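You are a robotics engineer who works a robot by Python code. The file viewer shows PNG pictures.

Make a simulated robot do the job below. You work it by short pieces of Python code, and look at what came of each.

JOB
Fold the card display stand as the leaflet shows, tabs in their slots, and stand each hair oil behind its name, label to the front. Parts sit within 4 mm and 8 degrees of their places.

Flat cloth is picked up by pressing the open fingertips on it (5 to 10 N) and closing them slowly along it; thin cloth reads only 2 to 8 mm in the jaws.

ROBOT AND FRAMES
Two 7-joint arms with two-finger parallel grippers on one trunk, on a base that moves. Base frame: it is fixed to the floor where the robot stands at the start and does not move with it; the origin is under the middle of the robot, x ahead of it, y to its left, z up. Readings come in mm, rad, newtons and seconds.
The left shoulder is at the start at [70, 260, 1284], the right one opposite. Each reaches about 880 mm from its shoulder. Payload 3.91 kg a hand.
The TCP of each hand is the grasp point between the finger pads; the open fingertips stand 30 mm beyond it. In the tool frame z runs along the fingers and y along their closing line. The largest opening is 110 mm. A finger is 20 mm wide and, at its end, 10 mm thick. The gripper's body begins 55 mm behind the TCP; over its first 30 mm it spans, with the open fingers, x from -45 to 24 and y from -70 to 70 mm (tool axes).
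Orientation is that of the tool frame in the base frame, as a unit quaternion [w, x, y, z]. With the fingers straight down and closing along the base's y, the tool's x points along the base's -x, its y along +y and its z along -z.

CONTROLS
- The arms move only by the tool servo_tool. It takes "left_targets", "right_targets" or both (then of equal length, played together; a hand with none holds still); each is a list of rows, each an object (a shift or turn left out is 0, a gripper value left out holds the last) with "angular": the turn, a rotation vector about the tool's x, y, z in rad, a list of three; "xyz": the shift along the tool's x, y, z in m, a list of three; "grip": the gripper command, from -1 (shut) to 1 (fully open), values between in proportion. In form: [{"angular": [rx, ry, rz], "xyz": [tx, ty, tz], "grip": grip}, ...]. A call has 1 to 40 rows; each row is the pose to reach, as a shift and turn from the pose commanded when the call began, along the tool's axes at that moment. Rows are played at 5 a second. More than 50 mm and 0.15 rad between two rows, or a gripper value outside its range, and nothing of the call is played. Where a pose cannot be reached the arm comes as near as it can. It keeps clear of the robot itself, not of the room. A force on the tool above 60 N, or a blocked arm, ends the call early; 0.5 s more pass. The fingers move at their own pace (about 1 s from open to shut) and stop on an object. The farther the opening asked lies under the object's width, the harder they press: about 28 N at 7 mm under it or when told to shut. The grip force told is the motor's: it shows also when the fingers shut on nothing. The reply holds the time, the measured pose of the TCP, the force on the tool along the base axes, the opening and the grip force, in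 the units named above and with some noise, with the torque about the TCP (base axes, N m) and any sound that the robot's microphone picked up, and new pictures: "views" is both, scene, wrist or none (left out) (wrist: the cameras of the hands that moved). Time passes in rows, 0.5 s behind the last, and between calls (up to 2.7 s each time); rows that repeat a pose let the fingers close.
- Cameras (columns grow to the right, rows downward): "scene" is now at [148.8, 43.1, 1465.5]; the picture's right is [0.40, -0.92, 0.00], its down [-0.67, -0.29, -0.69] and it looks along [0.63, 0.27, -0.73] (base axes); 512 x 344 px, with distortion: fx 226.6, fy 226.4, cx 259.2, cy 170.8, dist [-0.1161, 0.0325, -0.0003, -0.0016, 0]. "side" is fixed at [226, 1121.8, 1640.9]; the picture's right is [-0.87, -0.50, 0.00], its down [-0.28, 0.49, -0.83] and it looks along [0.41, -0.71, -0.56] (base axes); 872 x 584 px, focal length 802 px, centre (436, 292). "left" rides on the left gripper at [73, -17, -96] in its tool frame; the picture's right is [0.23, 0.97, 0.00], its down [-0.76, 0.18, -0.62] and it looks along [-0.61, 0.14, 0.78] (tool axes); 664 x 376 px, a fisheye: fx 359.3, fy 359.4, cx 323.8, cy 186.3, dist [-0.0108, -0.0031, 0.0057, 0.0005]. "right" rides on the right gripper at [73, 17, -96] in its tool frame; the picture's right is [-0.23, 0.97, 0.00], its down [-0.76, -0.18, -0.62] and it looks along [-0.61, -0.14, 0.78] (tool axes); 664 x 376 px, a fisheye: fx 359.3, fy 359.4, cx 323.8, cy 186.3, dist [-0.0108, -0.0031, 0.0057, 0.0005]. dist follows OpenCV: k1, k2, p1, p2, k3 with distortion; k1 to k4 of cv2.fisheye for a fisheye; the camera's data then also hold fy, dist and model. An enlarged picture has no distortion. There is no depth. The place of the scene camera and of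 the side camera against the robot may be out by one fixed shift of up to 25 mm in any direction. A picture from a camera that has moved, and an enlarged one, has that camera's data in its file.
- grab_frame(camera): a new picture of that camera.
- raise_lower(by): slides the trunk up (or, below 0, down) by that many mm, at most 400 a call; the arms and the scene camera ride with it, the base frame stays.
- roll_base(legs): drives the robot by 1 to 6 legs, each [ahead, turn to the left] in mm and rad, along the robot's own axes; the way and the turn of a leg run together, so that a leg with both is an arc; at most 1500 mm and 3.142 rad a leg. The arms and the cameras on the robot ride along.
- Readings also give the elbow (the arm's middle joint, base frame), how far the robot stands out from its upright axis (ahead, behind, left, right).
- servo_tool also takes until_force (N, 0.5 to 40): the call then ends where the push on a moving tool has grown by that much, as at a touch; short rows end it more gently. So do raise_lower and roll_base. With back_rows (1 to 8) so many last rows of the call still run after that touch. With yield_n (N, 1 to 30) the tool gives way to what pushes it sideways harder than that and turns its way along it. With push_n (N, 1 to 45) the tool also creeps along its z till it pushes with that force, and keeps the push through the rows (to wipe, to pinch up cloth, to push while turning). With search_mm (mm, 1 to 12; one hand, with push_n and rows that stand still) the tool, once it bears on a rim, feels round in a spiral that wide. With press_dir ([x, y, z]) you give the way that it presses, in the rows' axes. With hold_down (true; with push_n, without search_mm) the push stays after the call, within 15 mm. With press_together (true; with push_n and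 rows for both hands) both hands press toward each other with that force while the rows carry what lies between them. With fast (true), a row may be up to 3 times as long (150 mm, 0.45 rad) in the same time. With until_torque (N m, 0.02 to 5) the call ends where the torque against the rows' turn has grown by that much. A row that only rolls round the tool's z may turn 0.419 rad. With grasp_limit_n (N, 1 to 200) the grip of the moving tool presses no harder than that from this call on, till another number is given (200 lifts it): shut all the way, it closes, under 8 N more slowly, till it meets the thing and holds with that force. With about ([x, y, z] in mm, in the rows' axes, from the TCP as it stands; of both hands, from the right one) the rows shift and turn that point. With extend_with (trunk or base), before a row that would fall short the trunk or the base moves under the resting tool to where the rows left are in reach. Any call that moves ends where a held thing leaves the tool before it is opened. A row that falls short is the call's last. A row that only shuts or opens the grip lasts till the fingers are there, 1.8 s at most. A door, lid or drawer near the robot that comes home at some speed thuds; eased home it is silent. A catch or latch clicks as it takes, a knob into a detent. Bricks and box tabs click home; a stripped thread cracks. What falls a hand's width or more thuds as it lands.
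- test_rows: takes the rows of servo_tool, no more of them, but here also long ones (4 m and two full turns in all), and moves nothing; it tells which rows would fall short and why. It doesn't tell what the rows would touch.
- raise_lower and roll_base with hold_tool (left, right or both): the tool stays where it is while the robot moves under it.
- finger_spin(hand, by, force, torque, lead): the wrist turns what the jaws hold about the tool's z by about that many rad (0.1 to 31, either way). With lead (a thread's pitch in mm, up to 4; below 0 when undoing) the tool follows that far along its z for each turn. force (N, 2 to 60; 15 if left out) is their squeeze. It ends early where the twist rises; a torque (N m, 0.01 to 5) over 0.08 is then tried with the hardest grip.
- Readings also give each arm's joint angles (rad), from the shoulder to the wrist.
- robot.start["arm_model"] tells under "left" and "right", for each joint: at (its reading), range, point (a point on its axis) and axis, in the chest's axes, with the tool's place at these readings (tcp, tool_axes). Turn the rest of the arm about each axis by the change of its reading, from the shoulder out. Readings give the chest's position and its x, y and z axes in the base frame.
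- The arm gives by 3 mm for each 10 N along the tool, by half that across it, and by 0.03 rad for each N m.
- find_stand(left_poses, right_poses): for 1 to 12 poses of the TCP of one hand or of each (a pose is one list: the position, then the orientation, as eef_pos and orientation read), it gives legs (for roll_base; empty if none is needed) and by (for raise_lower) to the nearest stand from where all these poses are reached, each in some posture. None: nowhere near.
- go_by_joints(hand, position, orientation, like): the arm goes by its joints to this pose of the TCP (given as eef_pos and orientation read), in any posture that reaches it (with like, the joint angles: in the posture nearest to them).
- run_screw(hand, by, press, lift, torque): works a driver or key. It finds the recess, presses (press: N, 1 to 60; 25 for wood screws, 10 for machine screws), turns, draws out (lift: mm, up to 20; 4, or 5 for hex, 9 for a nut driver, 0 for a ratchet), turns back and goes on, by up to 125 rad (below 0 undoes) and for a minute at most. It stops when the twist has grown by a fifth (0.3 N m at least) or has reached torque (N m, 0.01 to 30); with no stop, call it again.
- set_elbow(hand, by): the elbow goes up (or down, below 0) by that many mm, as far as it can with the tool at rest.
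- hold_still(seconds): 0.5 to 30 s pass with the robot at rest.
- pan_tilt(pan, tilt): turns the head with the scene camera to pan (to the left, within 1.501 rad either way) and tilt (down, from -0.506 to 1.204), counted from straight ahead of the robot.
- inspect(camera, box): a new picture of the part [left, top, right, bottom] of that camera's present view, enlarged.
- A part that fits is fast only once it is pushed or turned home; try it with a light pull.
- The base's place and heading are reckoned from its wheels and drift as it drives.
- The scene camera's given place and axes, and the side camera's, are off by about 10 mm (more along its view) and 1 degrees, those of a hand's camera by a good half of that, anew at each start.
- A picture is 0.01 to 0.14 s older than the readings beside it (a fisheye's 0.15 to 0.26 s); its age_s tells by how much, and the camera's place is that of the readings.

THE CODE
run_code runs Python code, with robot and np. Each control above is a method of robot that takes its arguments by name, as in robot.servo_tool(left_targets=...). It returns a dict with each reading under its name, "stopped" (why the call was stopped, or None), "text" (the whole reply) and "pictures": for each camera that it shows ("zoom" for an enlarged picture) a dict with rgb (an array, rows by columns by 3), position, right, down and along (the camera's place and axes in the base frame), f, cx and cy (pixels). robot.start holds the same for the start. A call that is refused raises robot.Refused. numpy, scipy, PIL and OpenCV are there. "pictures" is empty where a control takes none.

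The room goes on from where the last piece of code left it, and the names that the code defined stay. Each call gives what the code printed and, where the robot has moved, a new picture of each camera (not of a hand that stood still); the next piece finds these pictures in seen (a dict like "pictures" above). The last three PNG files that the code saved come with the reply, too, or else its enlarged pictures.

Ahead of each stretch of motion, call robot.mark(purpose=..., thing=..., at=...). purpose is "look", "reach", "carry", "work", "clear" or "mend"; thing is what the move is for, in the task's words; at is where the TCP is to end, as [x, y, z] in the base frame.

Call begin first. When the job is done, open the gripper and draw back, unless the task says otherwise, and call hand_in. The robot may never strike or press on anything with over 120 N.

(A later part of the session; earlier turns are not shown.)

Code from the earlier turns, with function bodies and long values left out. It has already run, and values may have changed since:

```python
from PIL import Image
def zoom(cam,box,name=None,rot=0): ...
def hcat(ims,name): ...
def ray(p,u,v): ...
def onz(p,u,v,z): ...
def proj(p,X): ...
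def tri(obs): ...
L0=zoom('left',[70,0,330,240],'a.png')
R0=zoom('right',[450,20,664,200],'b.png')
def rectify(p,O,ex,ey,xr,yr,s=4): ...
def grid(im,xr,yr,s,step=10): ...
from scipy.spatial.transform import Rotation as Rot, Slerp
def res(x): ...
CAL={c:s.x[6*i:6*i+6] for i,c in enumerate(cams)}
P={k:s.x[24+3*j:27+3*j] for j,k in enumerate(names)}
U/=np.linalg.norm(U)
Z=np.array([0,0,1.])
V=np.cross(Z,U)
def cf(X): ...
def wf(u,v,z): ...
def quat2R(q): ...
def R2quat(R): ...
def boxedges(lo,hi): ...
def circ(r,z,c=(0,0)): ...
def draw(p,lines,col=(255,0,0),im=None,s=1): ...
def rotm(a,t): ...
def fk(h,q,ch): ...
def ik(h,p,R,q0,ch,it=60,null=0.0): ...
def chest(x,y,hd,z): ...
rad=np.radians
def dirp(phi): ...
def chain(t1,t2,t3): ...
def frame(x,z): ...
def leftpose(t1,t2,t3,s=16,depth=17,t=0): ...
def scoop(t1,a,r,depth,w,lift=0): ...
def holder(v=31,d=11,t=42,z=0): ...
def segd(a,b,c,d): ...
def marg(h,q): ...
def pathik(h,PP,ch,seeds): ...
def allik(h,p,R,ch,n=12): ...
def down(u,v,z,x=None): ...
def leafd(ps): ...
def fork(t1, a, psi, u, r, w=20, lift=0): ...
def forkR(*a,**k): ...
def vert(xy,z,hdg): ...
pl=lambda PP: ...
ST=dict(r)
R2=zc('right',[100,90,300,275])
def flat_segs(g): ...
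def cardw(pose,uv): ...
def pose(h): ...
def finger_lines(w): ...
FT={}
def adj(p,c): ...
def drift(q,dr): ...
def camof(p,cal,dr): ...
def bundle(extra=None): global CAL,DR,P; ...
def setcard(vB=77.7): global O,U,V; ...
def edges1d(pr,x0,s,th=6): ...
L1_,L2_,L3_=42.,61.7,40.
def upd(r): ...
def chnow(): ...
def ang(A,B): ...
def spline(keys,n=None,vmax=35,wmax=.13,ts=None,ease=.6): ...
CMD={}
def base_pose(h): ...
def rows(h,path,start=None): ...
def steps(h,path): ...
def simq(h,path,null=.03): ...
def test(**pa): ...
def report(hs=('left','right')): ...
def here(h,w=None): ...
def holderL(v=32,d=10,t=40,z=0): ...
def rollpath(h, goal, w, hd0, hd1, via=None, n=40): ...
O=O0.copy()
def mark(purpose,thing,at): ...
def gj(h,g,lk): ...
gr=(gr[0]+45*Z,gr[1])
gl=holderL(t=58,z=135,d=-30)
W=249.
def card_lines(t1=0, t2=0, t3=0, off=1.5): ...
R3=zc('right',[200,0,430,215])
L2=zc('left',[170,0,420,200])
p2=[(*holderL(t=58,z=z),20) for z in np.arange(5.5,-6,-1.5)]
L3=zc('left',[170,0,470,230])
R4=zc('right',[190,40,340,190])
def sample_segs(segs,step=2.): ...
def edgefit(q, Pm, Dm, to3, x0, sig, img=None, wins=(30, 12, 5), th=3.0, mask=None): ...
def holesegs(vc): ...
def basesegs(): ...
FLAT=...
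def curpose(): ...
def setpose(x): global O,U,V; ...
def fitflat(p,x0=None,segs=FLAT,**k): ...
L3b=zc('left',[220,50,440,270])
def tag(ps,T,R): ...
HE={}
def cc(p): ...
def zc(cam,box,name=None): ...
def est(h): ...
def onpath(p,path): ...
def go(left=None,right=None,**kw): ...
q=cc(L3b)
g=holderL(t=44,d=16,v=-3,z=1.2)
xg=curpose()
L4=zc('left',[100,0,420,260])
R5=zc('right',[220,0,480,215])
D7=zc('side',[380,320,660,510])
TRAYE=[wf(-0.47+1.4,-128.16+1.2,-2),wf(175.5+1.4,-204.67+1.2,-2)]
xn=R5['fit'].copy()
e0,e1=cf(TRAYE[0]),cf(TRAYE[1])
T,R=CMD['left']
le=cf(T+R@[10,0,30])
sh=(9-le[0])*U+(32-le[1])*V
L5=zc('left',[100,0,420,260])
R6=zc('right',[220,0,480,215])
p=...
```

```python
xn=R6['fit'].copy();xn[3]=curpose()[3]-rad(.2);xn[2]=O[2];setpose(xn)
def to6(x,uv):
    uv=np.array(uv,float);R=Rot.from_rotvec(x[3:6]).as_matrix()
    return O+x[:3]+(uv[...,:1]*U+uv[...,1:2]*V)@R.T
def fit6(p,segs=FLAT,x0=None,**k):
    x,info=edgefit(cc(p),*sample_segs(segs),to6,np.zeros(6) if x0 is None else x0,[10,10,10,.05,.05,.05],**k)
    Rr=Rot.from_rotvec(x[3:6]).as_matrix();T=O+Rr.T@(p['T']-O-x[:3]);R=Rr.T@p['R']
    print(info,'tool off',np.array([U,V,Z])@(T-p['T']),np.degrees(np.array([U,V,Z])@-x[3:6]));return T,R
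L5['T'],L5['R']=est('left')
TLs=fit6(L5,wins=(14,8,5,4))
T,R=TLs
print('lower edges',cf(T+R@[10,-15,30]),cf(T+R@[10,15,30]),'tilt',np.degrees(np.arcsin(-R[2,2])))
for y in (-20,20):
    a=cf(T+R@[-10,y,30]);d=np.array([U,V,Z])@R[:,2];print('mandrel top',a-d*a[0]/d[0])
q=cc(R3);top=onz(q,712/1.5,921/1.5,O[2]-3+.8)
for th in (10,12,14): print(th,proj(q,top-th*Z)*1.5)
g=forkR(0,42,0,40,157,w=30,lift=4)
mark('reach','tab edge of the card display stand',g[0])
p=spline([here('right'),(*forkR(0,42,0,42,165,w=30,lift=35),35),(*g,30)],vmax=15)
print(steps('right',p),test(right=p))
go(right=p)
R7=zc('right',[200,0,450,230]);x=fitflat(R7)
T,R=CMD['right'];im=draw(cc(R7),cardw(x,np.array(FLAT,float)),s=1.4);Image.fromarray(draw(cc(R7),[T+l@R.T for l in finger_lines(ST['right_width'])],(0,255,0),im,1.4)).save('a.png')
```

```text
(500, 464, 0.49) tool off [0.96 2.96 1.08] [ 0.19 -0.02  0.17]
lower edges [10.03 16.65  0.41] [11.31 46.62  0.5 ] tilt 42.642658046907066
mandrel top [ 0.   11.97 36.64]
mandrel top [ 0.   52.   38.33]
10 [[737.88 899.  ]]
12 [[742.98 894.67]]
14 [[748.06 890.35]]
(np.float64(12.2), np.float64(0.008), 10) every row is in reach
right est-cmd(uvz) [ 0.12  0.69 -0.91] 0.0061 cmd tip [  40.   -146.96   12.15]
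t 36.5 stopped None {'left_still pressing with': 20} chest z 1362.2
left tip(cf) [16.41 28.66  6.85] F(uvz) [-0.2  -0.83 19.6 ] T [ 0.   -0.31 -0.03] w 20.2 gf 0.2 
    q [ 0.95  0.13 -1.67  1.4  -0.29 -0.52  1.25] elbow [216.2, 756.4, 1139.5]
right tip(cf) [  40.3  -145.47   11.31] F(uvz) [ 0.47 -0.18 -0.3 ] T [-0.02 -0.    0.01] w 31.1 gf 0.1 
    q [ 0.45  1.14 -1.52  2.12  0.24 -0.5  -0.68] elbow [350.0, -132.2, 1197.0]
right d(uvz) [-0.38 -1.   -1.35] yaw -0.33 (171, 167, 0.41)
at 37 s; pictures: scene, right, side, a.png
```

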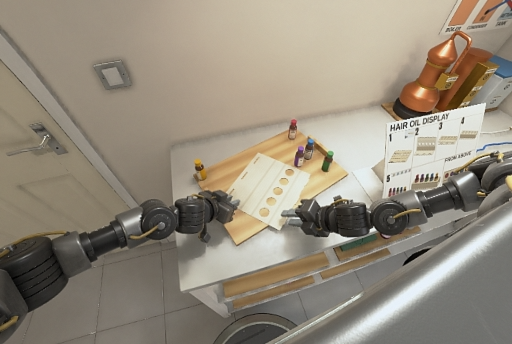

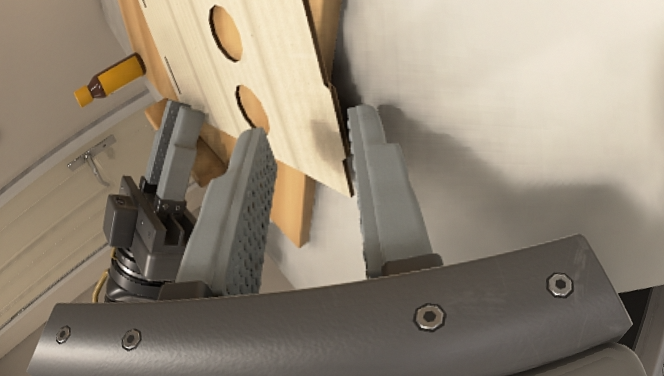

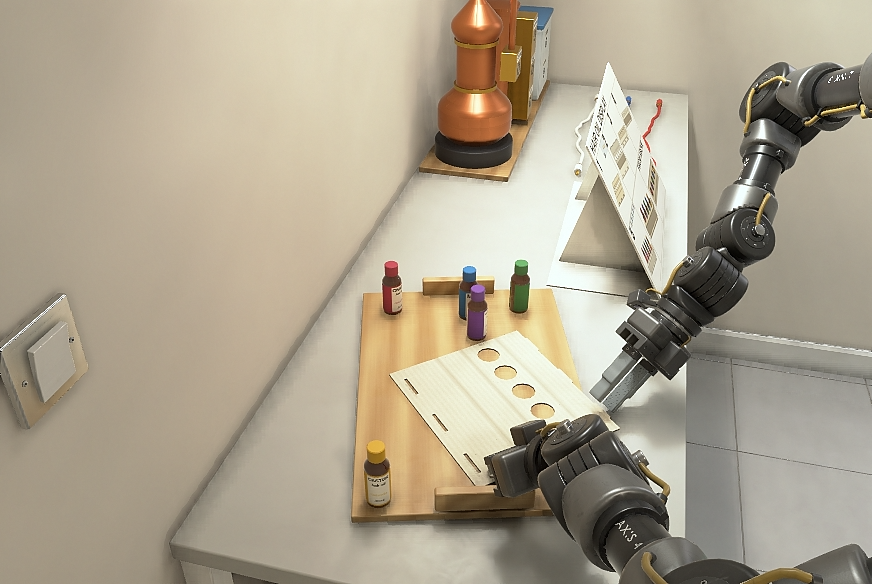

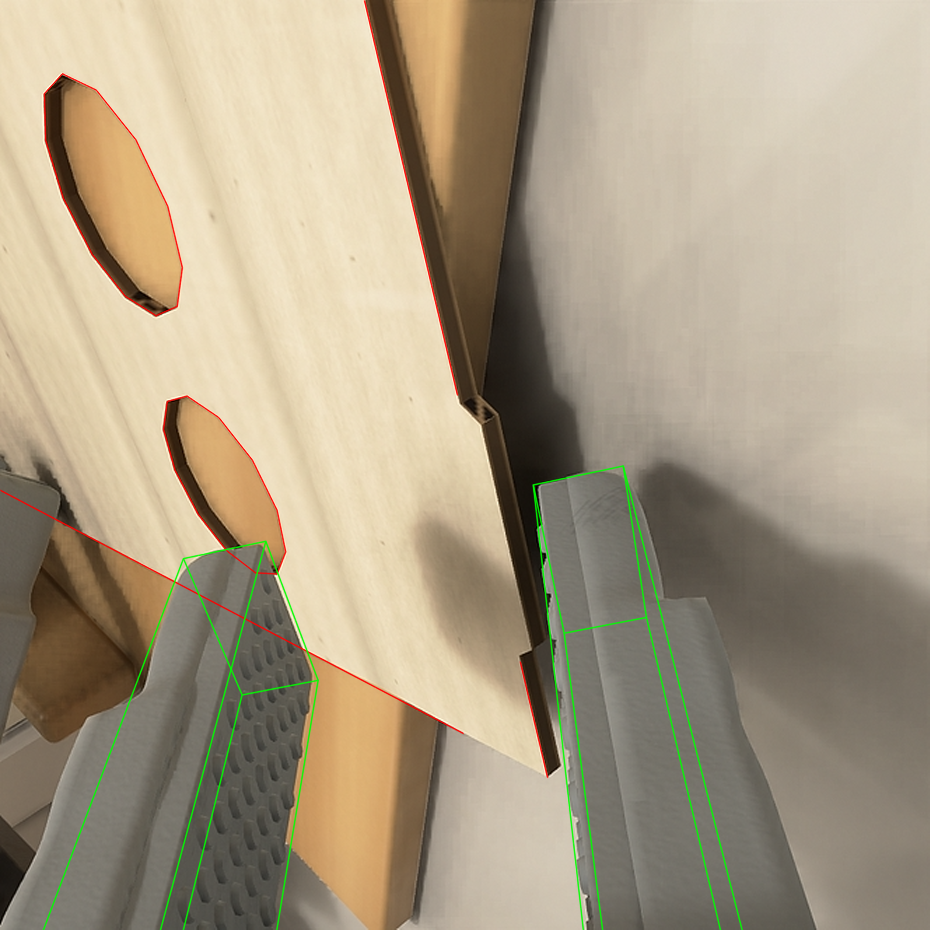

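```python
OL=O.copy()
xn=x.copy();xn[3]=curpose()[3];xn[:3]=O-1.2*U-1.2*V-1.3*Z;setpose(xn)
q=cc(R7);top=onz(q,455/1.4,140/1.4,O[2]-3);top2=onz(q,385/1.4,800/1.4,O[2]-3)
for th in (8,10,12): print(th,proj(q,top-th*Z)*1.4,proj(q,top2-th*Z)*1.4)
def fk_(t1,a,r,lift=0,u=40): return (*forkR(t1,a-t1,0,u,r,w=31,lift=lift),None)
def sp(keys,**k): return [(a,b,None) for a,b,_ in spline([(a,b,0) for a,b,*_ in keys],**k)]
g=fk_(0,42,143.5,-2)
mark('reach','tab edge of the card display stand',g[0])
p=sp([here('right'),fk_(0,42,152,-2.1),g],n=8)
r=go(right=p,until_force=3)
R8=zc('right',[200,0,450,230]);x=fitflat(R8,wins=(10,5,4))
T,R=CMD['right'];im=draw(cc(R8),card_lines(),s=1.4);Image.fromarray(im).save('a.png')
```

```text
8 [[512.17 114.19]] [[414.56 777.61]]
10 [[525.95 107.97]] [[421.82 772.11]]
12 [[539.53 101.83]] [[429.02 766.65]]
right est-cmd(uvz) [ 0.41 -0.01 -0.69] 0.0061 cmd tip [  39.83 -136.23    6.45]
t 38.6 stopped stopped in row 8 (right hand): the force on the tool changed by as much as was asked; the commanded pose now lies on the row's line, as far along as the tool got {'left_still pressing with': 20} chest z 1362.2
left tip(cf) [17.61 29.86  8.15] F(uvz) [ 0.29  0.3  19.8 ] T [ 0.01 -0.3  -0.01] w 20.2 gf 0.1 
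    q [ 0.95  0.13 -1.67  1.4  -0.29 -0.52  1.25] elbow [216.2, 756.4, 1139.5]
right tip(cf) [  40.74 -135.81    6.31] F(uvz) [ 0.16 -0.84  0.3 ] T [-0.02  0.01 -0.01] w 31.1 gf 0.1 
    q [ 0.46  1.11 -1.51  2.09  0.22 -0.51 -0.68] elbow [351.0, -125.3, 1187.7]
right d(uvz) [-0.55 -0.37  1.12] yaw -0.34 (161, 155, 0.5)
at 39 s; pictures: scene, right, side, a.png
```

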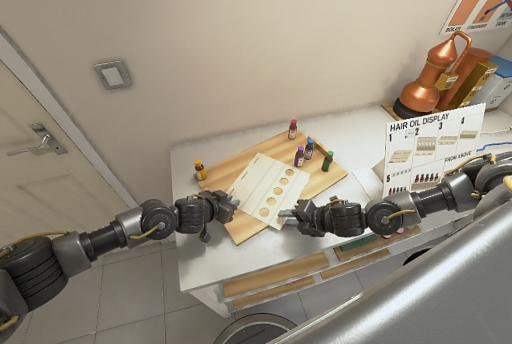

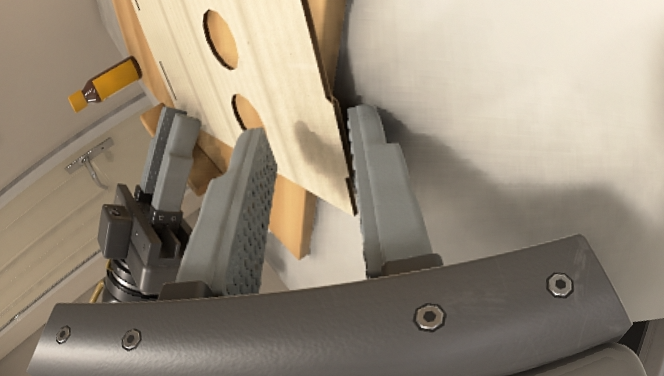

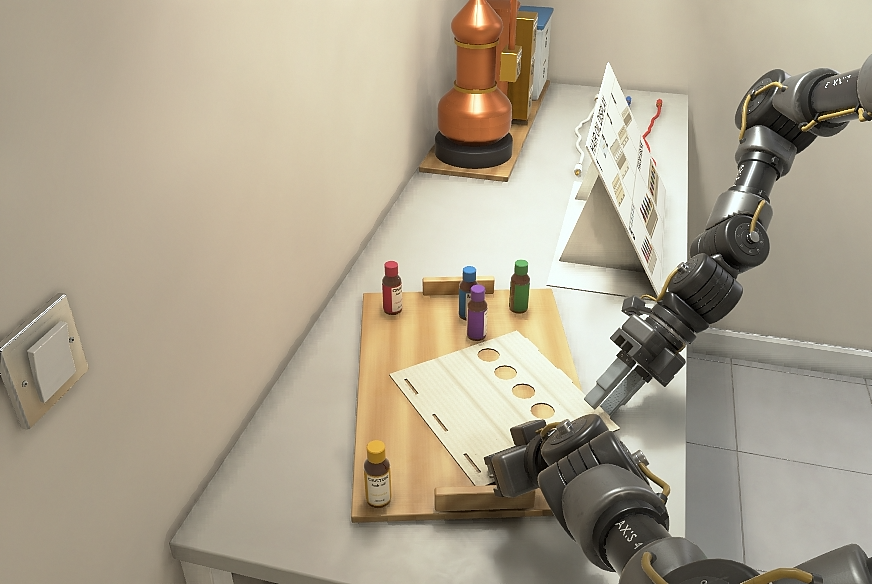

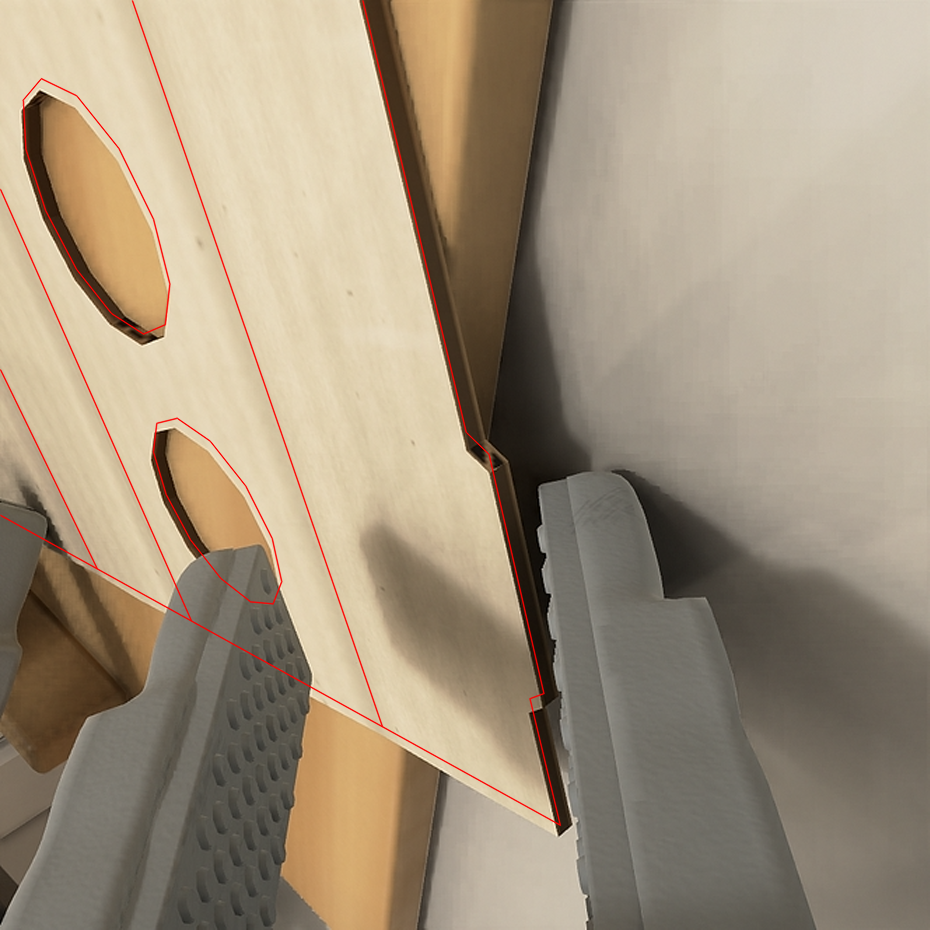

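```python
xn=curpose();xn[:3]=O-.8*U-.5*V+1.0*Z;setpose(xn)
def fk2(t1,a,r): return fk_(t1,a,r,-max(0,(146.7-r)*np.tan(rad(a-t1))))
ks=[here('right'),fk2(0,42,144),fk2(3,42,142.8),fk2(10,42,141),fk2(20,43,137),fk2(30,46,133)]
mark('work','back wall of the card display stand',ks[-1][0])
p=sp(ks,n=16,ts=[0,2,4.5,8,11.5,15],ease=.2)
print(steps('right',p),test(right=p))
r=go(right=p+[p[-1]]*2)
R9=zc('right',[180,0,450,260]);L6=zc('left',[0,0,400,300])
Image.fromarray(draw(cc(R9),card_lines(30),s=1.2)).save('a.png')
```

```text
(np.float64(7.4), np.float64(0.014), 16) every row is in reach
right est-cmd(uvz) [-0.19 -2.02 -1.43] 0.0052 cmd tip [  40.   -106.75   71.07]
t 42.7 stopped None {'left_mean force': [-0.37, 0.13, 19.86], 'left_still pressing with': 20, 'right_mean force': [-0.57, -1.13, -0.42]} chest z 1362.2
left tip(cf) [18.49 30.41  7.15] F(uvz) [ 0.28 -0.07 19.3 ] T [ 0.02 -0.28 -0.01] w 20.2 gf 0.0 
    q [ 0.95  0.13 -1.67  1.4  -0.29 -0.52  1.25] elbow [216.2, 756.4, 1139.5]
right tip(cf) [  39.96 -108.18   70.78] F(uvz) [ 0.27 -1.01  0.3 ] T [-0.01 -0.02  0.  ] w 31.2 gf 0.8 
    q [ 0.67  1.13 -1.46  2.25 -0.15 -0.7  -0.37] elbow [381.3, -115.1, 1216.2]
at 43 s; pictures: scene, right, side, a.png
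```

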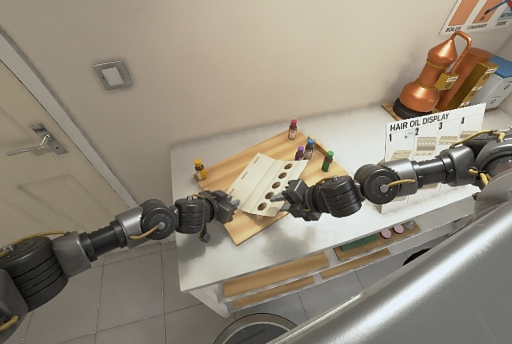

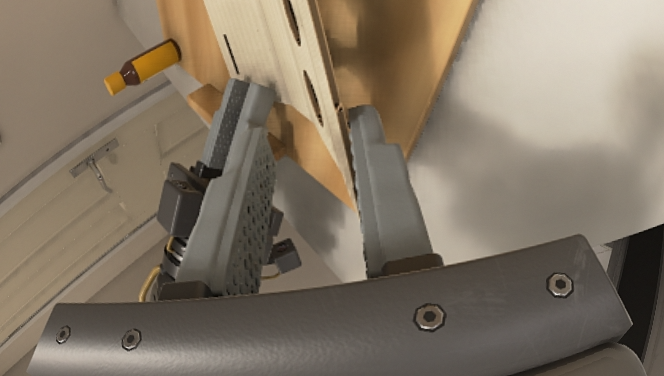

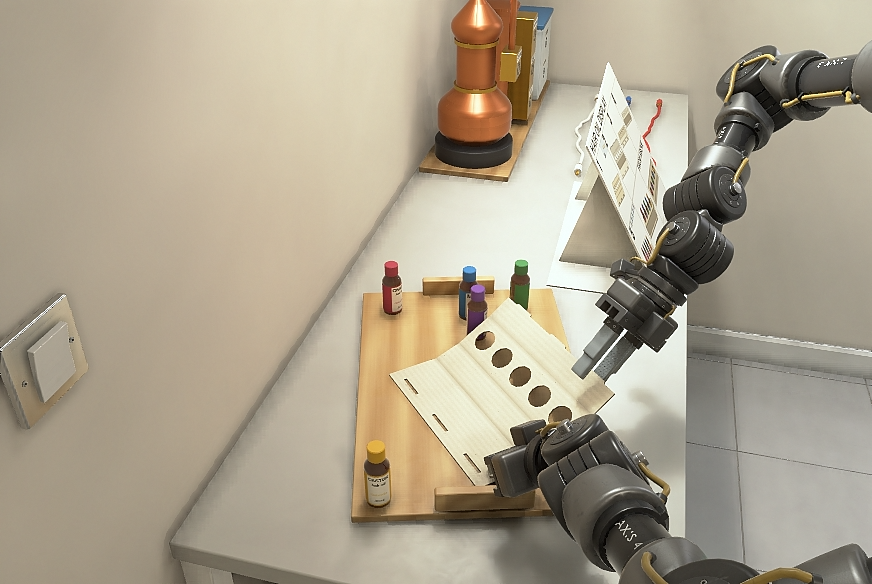

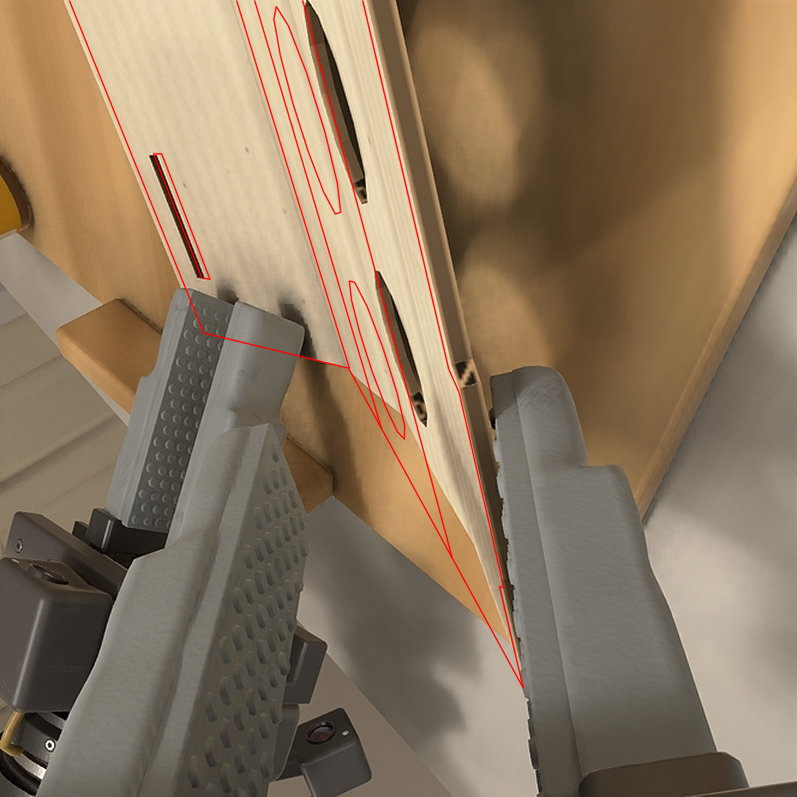

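```python
def fold3(x,uv,off=1.5):
    # x: du,dv,dz,yaw,t1,t2,t3
    uv=np.array(uv,float);u=uv[...,0];v=uv[...,1];t=rad(np.cumsum(x[4:7]));s=-v
    a=np.where(s<=0,0,np.where(s<=L1_,t[0],np.where(s<=L1_+L2_,t[1],t[2])))
    l=[np.clip(s,0,L1_),np.clip(s-L1_,0,L2_),np.clip(s-L1_-L2_,0,None)]
    vv=np.clip(v,0,None)-sum(l[i]*np.cos(t[i]) for i in range(3))+off*np.sin(a)
    zz=-1.5+sum(l[i]*np.sin(t[i]) for i in range(3))+off*np.cos(a)
    c,sn=np.cos(x[3]),np.sin(x[3])
    return O+(x[0]+c*u-sn*vv)[...,None]*U+(x[1]+sn*u+c*vv)[...,None]*V+(x[2]+zz)[...,None]*Z
def fitchain(p,t,segs=FLAT,off=1.5,x0=(0,0,0,0),name=None,sg=(3,3,3,.02),**k):
    f=(lambda x,uv:fold3(x,uv,off)) if np.isscalar(off) else (lambda x,uv:fold3(x,uv,off(uv)))
    x,info=edgefit(cc(p),*sample_segs(segs),f,np.array([*x0,*t],float),[*sg,20,20,20],**k)
    print(p['cam'],'d',x[:3],'yaw',round(np.degrees(x[3]),2),'angles',x[4:],info)
    if name: Image.fromarray(draw(cc(p),[f(x,np.linspace(a,b,30)) for a,b in segs],s=1.2)).save(name)
    return x
D8=zc('side',[380,280,660,500])
x=fitchain(D8,(20,12,6),x0=(-1,-1.5,-1.5,0),name='a.png')
Image.fromarray(L6['rgb']).save('b.png')
```

```text
side d [-0.07 -1.09 -0.95] yaw 0.27 angles [19.31 12.14  4.65] (672, 650, 0.11)
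at 43 s; pictures: a.png, b.png
```

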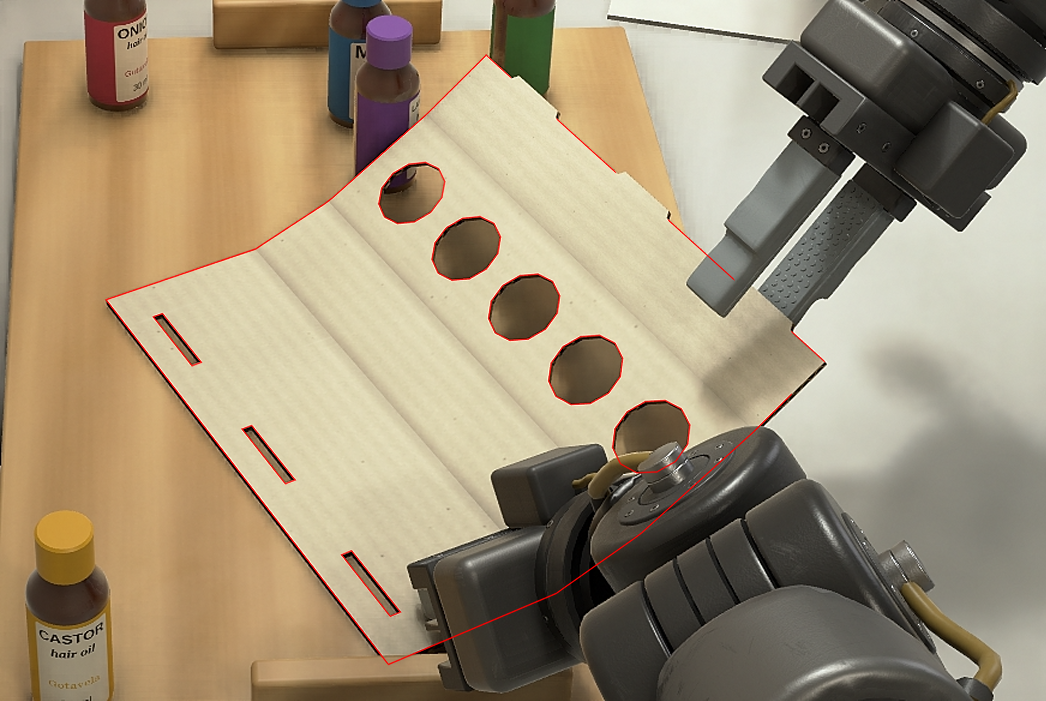

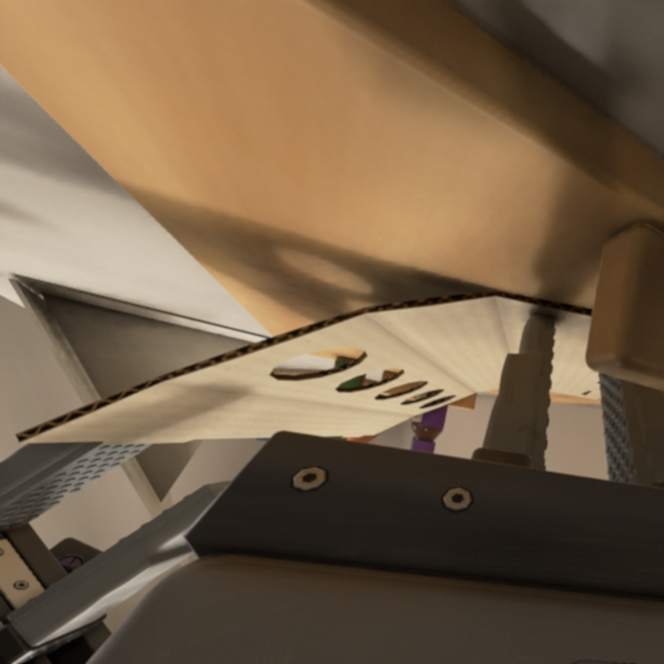

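```python
ks=[here('right'),fk_(50,58,128,-2.2),fk_(75,75,125,-1),fk_(95,87,124),fk_(108,90,124)]
mark('work','back wall of the card display stand',ks[-1][0])
p=sp(ks,n=18,ease=.4)
print(steps('right',p),test(right=p))
for q,ep,ps in simq('right',p)[1::3]: print('  ',q,round(ep),ps[3].round(),round(leafd(ps)))
```

```text
(np.float64(12.4), np.float64(0.055), 18) every row is in reach
   [ 0.82  1.09 -1.45  2.27 -0.44 -0.74 -0.12] 0 [ 405.  -97. 1226.] 147
   [ 1.06  0.95 -1.47  2.25 -0.91 -0.7   0.33] 0 [ 453.  -42. 1247.] 127
   [ 1.28  0.78 -1.55  2.15 -1.19 -0.53  0.61] 0 [ 493.   25. 1279.] 140
   [ 1.44  0.61 -1.66  1.96 -1.27 -0.32  0.68] 0 [ 514.   90. 1316.] 196
   [ 1.54  0.44 -1.78  1.71 -1.28 -0.12  0.65] 0 [ 519.  156. 1345.] 260
   [ 1.59  0.31 -1.88  1.51 -1.26  0.03  0.59] 0 [ 514.  206. 1359.] 307
at 43 s; pictures: scene, side
```

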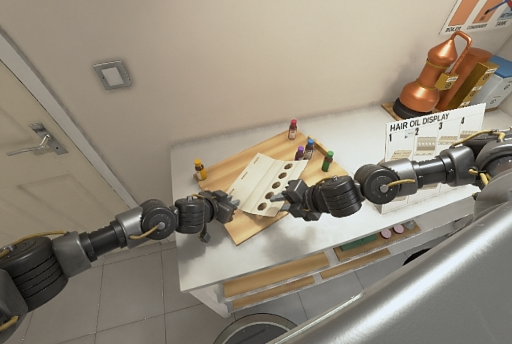

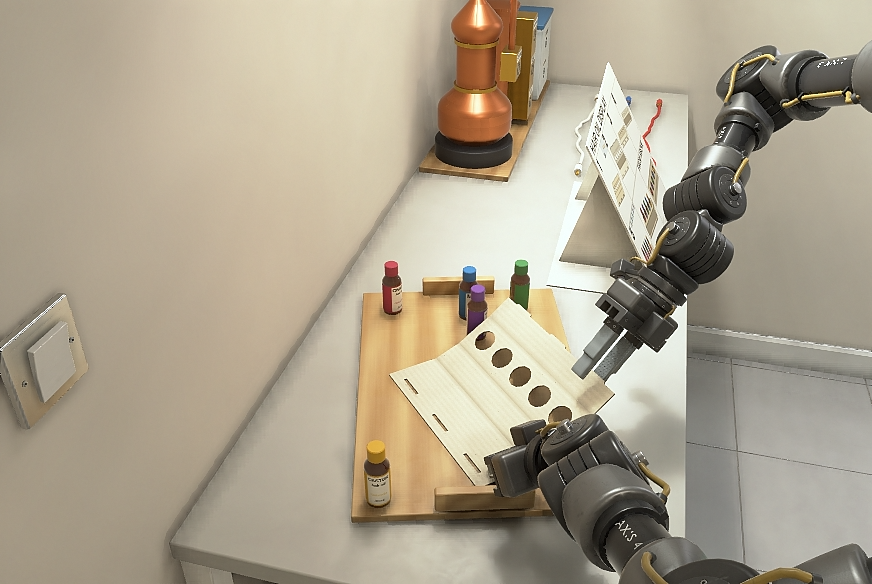

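```python
r=go(right=p)
D8=zc('side',[370,260,650,500])
x=fitchain(D8,(98,13,4),x0=(0,-1,-1,0),off=lambda uv:np.where(uv[...,1]>=0,1.5,1.5),name='a.png')
R9=zc('right',[180,0,520,300]);L6=zc('left',[150,20,450,300],'c.png')
Image.fromarray(draw(cc(R9),card_lines(98,13,4,-1.5),s=1.2)).save('b.png')
```

```text
right est-cmd(uvz) [-1.65 -0.08 -1.42] 0.0059 cmd tip [ 40.    52.39 116.89]
t 47.5 stopped None {'left_still pressing with': 20} chest z 1362.0
left tip(cf) [18.71 31.02  6.95] F(uvz) [-0.29  1.23 19.8 ] T [ 0.04 -0.33 -0.04] w 19.8 gf 0.1 
    q [ 0.95  0.13 -1.67  1.4  -0.29 -0.53  1.25] elbow [216.2, 756.4, 1139.5]
right tip(cf) [ 38.46  53.45 116.27] F(uvz) [-0.25 -0.74  0.8 ] T [-0.   -0.01  0.02] w 31.2 gf 0.5 
    q [ 1.6   0.27 -1.93  1.46 -1.23  0.07  0.58] elbow [514.8, 221.6, 1363.7]
side d [ 0.51 -1.4  -1.39] yaw 0.32 angles [ 78.79  50.79 -25.24] (507, 387, 0.36)
at 48 s; pictures: scene, right, side, a.png, c.png, b.png
```

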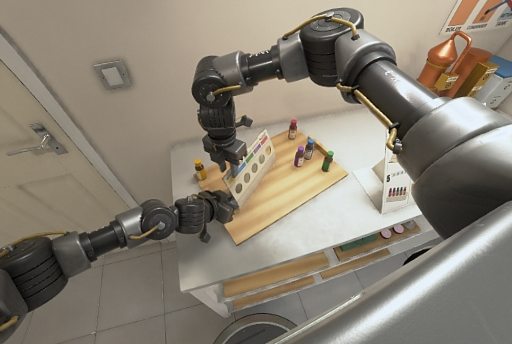

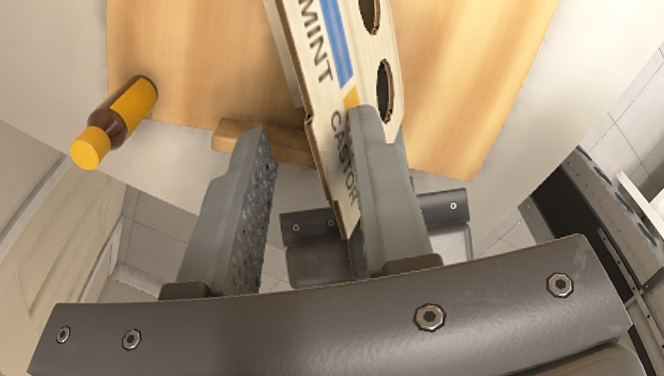

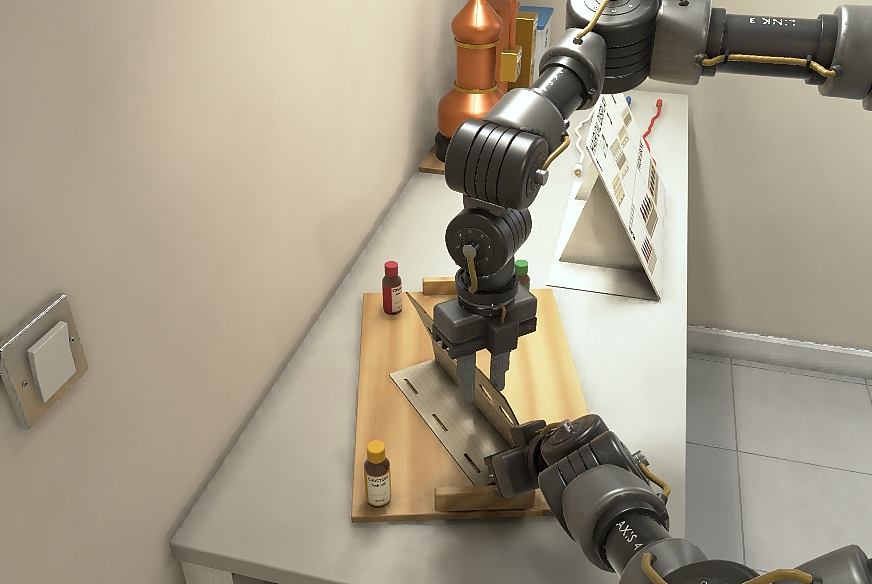

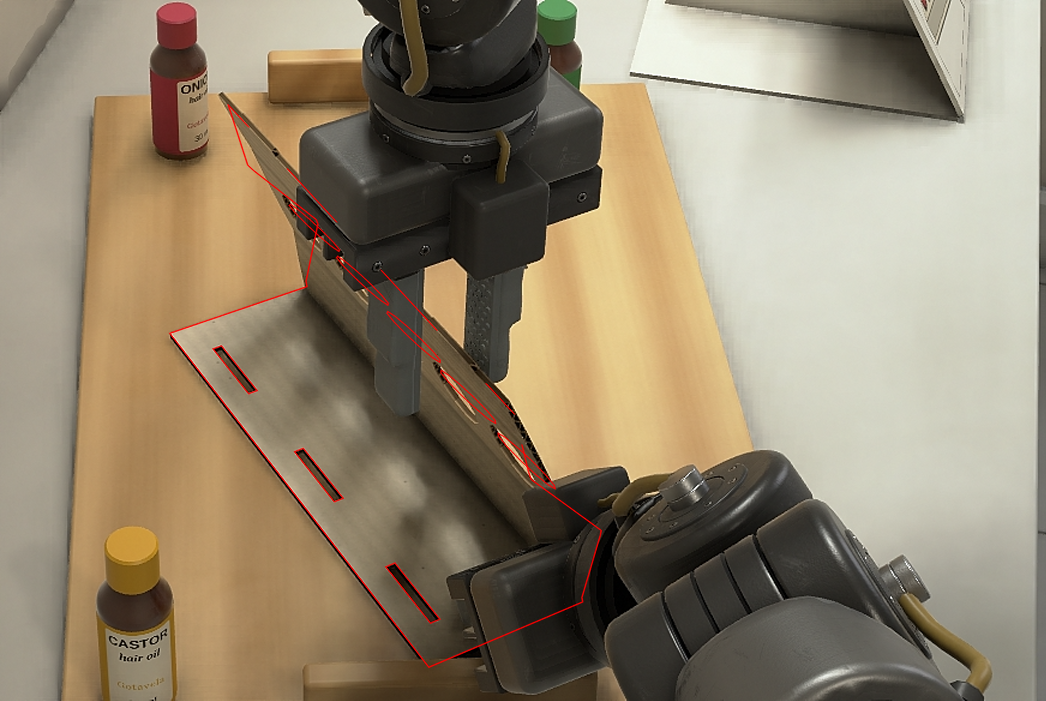

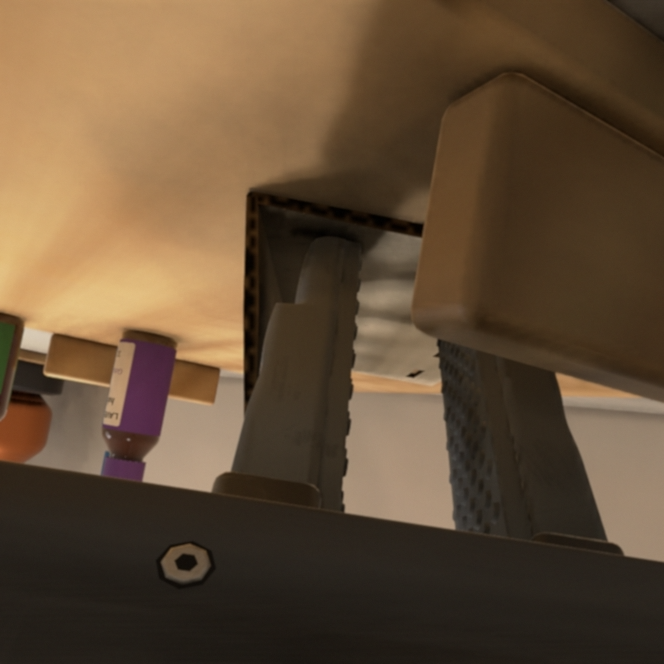

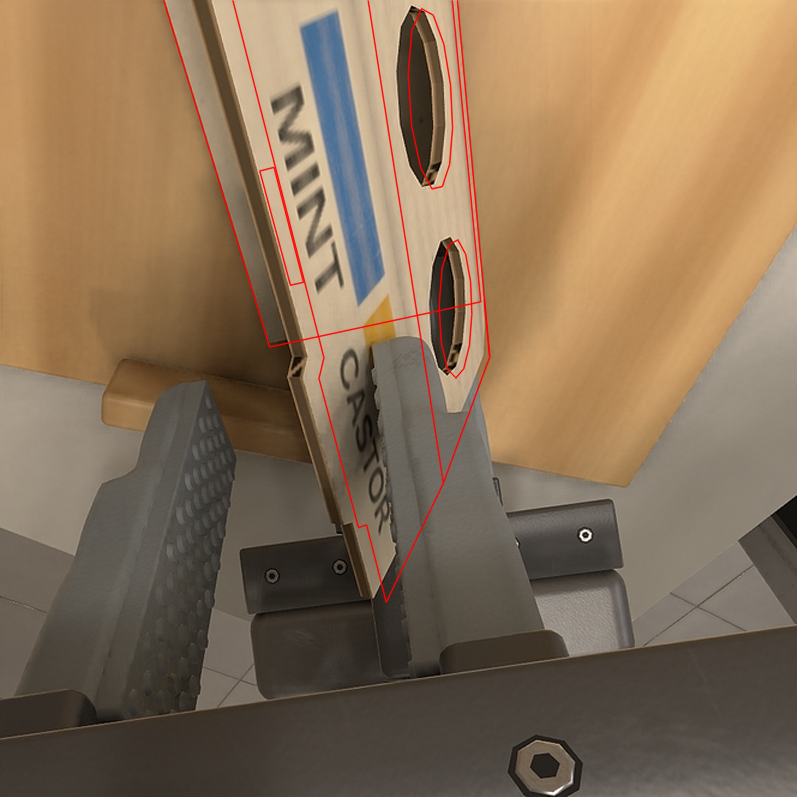

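```python
a=zc('scene',[222,122,285,185]);Image.fromarray(a['rgb'][::-1,::-1]).resize((1024,692),Image.BICUBIC).save('a.png')
TLc=(TLs[0]-OL,TLs[1])
def profile(name,box=(200,40,520,300)):
    p=zc('left',box);p['T']=O+TLc[0];p['R']=TLc[1];q=cc(p);q['rgb']=(255*(q['rgb']/255.)**.6).astype(np.uint8)
    im=grid(rectify(q,O,V,-Z,(-30,110),(-80,15),7),(-30,110),(-80,15),7);Image.fromarray(im).save(name);return p
profile('b.png')
def onu(q,u_,v_,uu=0):
    o,d=ray(q,u_,v_);return cf(o+d*((O+uu*U-o)@U)/(d@U))
print([onu(cc(R9),a/1.2,b/1.2) for a,b in ((373,598),(488,355))])
print([onu(cc(D8),a/1.2,b/1.2,W) for a,b in ((220,95),(252,162),(293,245),(305,288))])
```

```text
[array([  0.  ,  46.11, 132.99]), array([ 0.  ,  4.53, 39.38])]
[array([249.  ,  46.54, 130.97]), array([249.  ,  30.22,  86.76]), array([249.  ,   7.9 ,  28.13]), array([249.  ,   1.06,  -1.93])]
at 48 s; pictures: a.png, b.png
```

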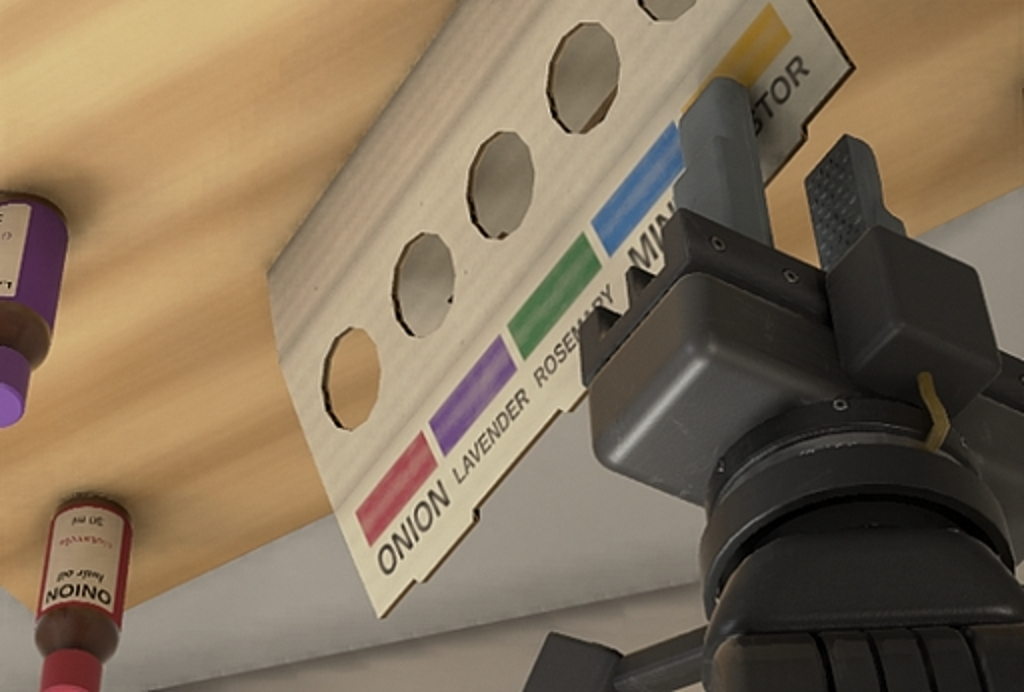

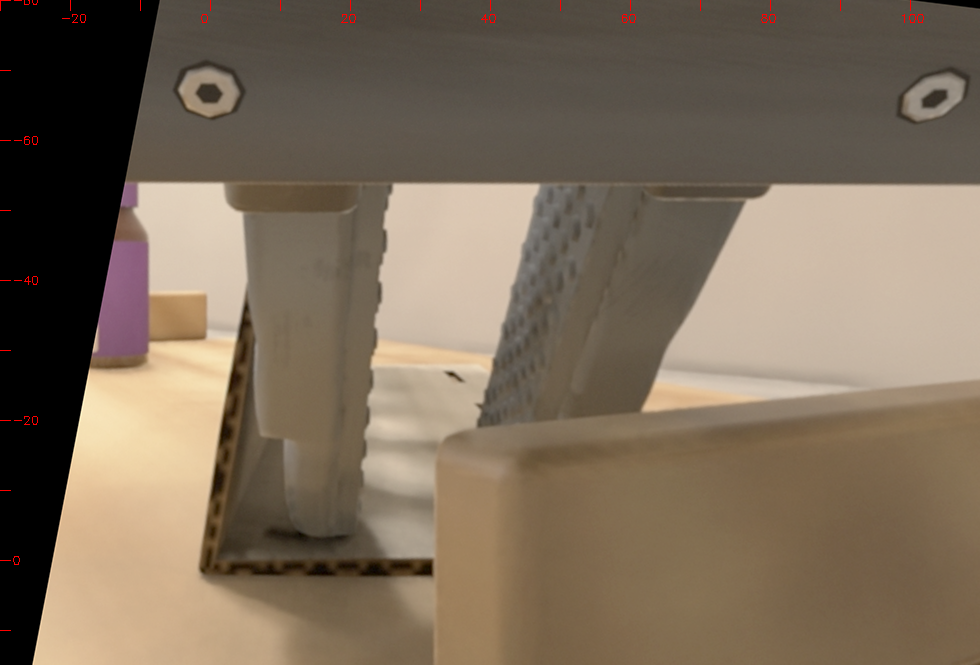

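```python
def rear(v,z,a=90,w=31,u=40):
    R=frame(U,-dirp(a));return wf(u,v,z)-w/2*R[:,1]-30*R[:,2],R,None
def front(v,z,a=90,w=31,u=40,cmd=True):
    R=frame(U,-dirp(a));return wf(u,v,z)+w/2*R[:,1]-30*R[:,2],R,(w if cmd else None)
print(rear(36.9,116.9)[0]-CMD['right'][0],ang(rear(36.9,116.9)[1],CMD['right'][1]))
ks=[here('right')]
for s in np.linspace(0,1,7)[1:]:
    an=rad(111+s*(177-111));rr_=82.5+1.5*s;ks.append(rear(7.3-rr_*np.cos(an),39.9+rr_*np.sin(an),90-8*s))
ks+=[rear(80,43.2,82),rear(60,43.2,82)]
mark('work','top of the card display stand',ks[-1][0])
p=sp(ks,n=20,ease=.3)
print(steps('right',p),test(right=p))
r=go(right=p+[p[-1]])
D8=zc('side',[370,300,590,500],'a.png');profile('b.png')
R9=zc('right',[180,0,520,300])
Image.fromarray(draw(cc(R9),card_lines(92,86,0,-1.5),s=1.2)).save('c.png')
```

```text
[0.   0.01 0.01] 2.678517420336928e-16
(np.float64(8.1), np.float64(0.011), 20) every row is in reach
right est-cmd(uvz) [-0.81  0.1  -0.4 ] 0.0077 cmd tip [40.   75.35 45.36]
t 52.0 stopped None {'left_still pressing with': 20} chest z 1362.0
left tip(cf) [18.11 29.71  6.95] F(uvz) [-1.04 -1.93 20.  ] T [ 0.02 -0.33 -0.04] w 20.1 gf 0.0 
    q [ 0.95  0.13 -1.67  1.41 -0.29 -0.53  1.25] elbow [216.8, 754.3, 1141.5]
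right tip(cf) [39.7  75.64 44.78] F(uvz) [-0.65  1.24  2.1 ] T [ 0.   -0.02 -0.02] w 30.8 gf 0.0 
    q [ 1.46  0.29 -1.94  1.4  -1.03 -0.11  0.5 ] elbow [509.8, 210.9, 1311.6]
at 52 s; pictures: scene, right, side, a.png, b.png, c.png
```

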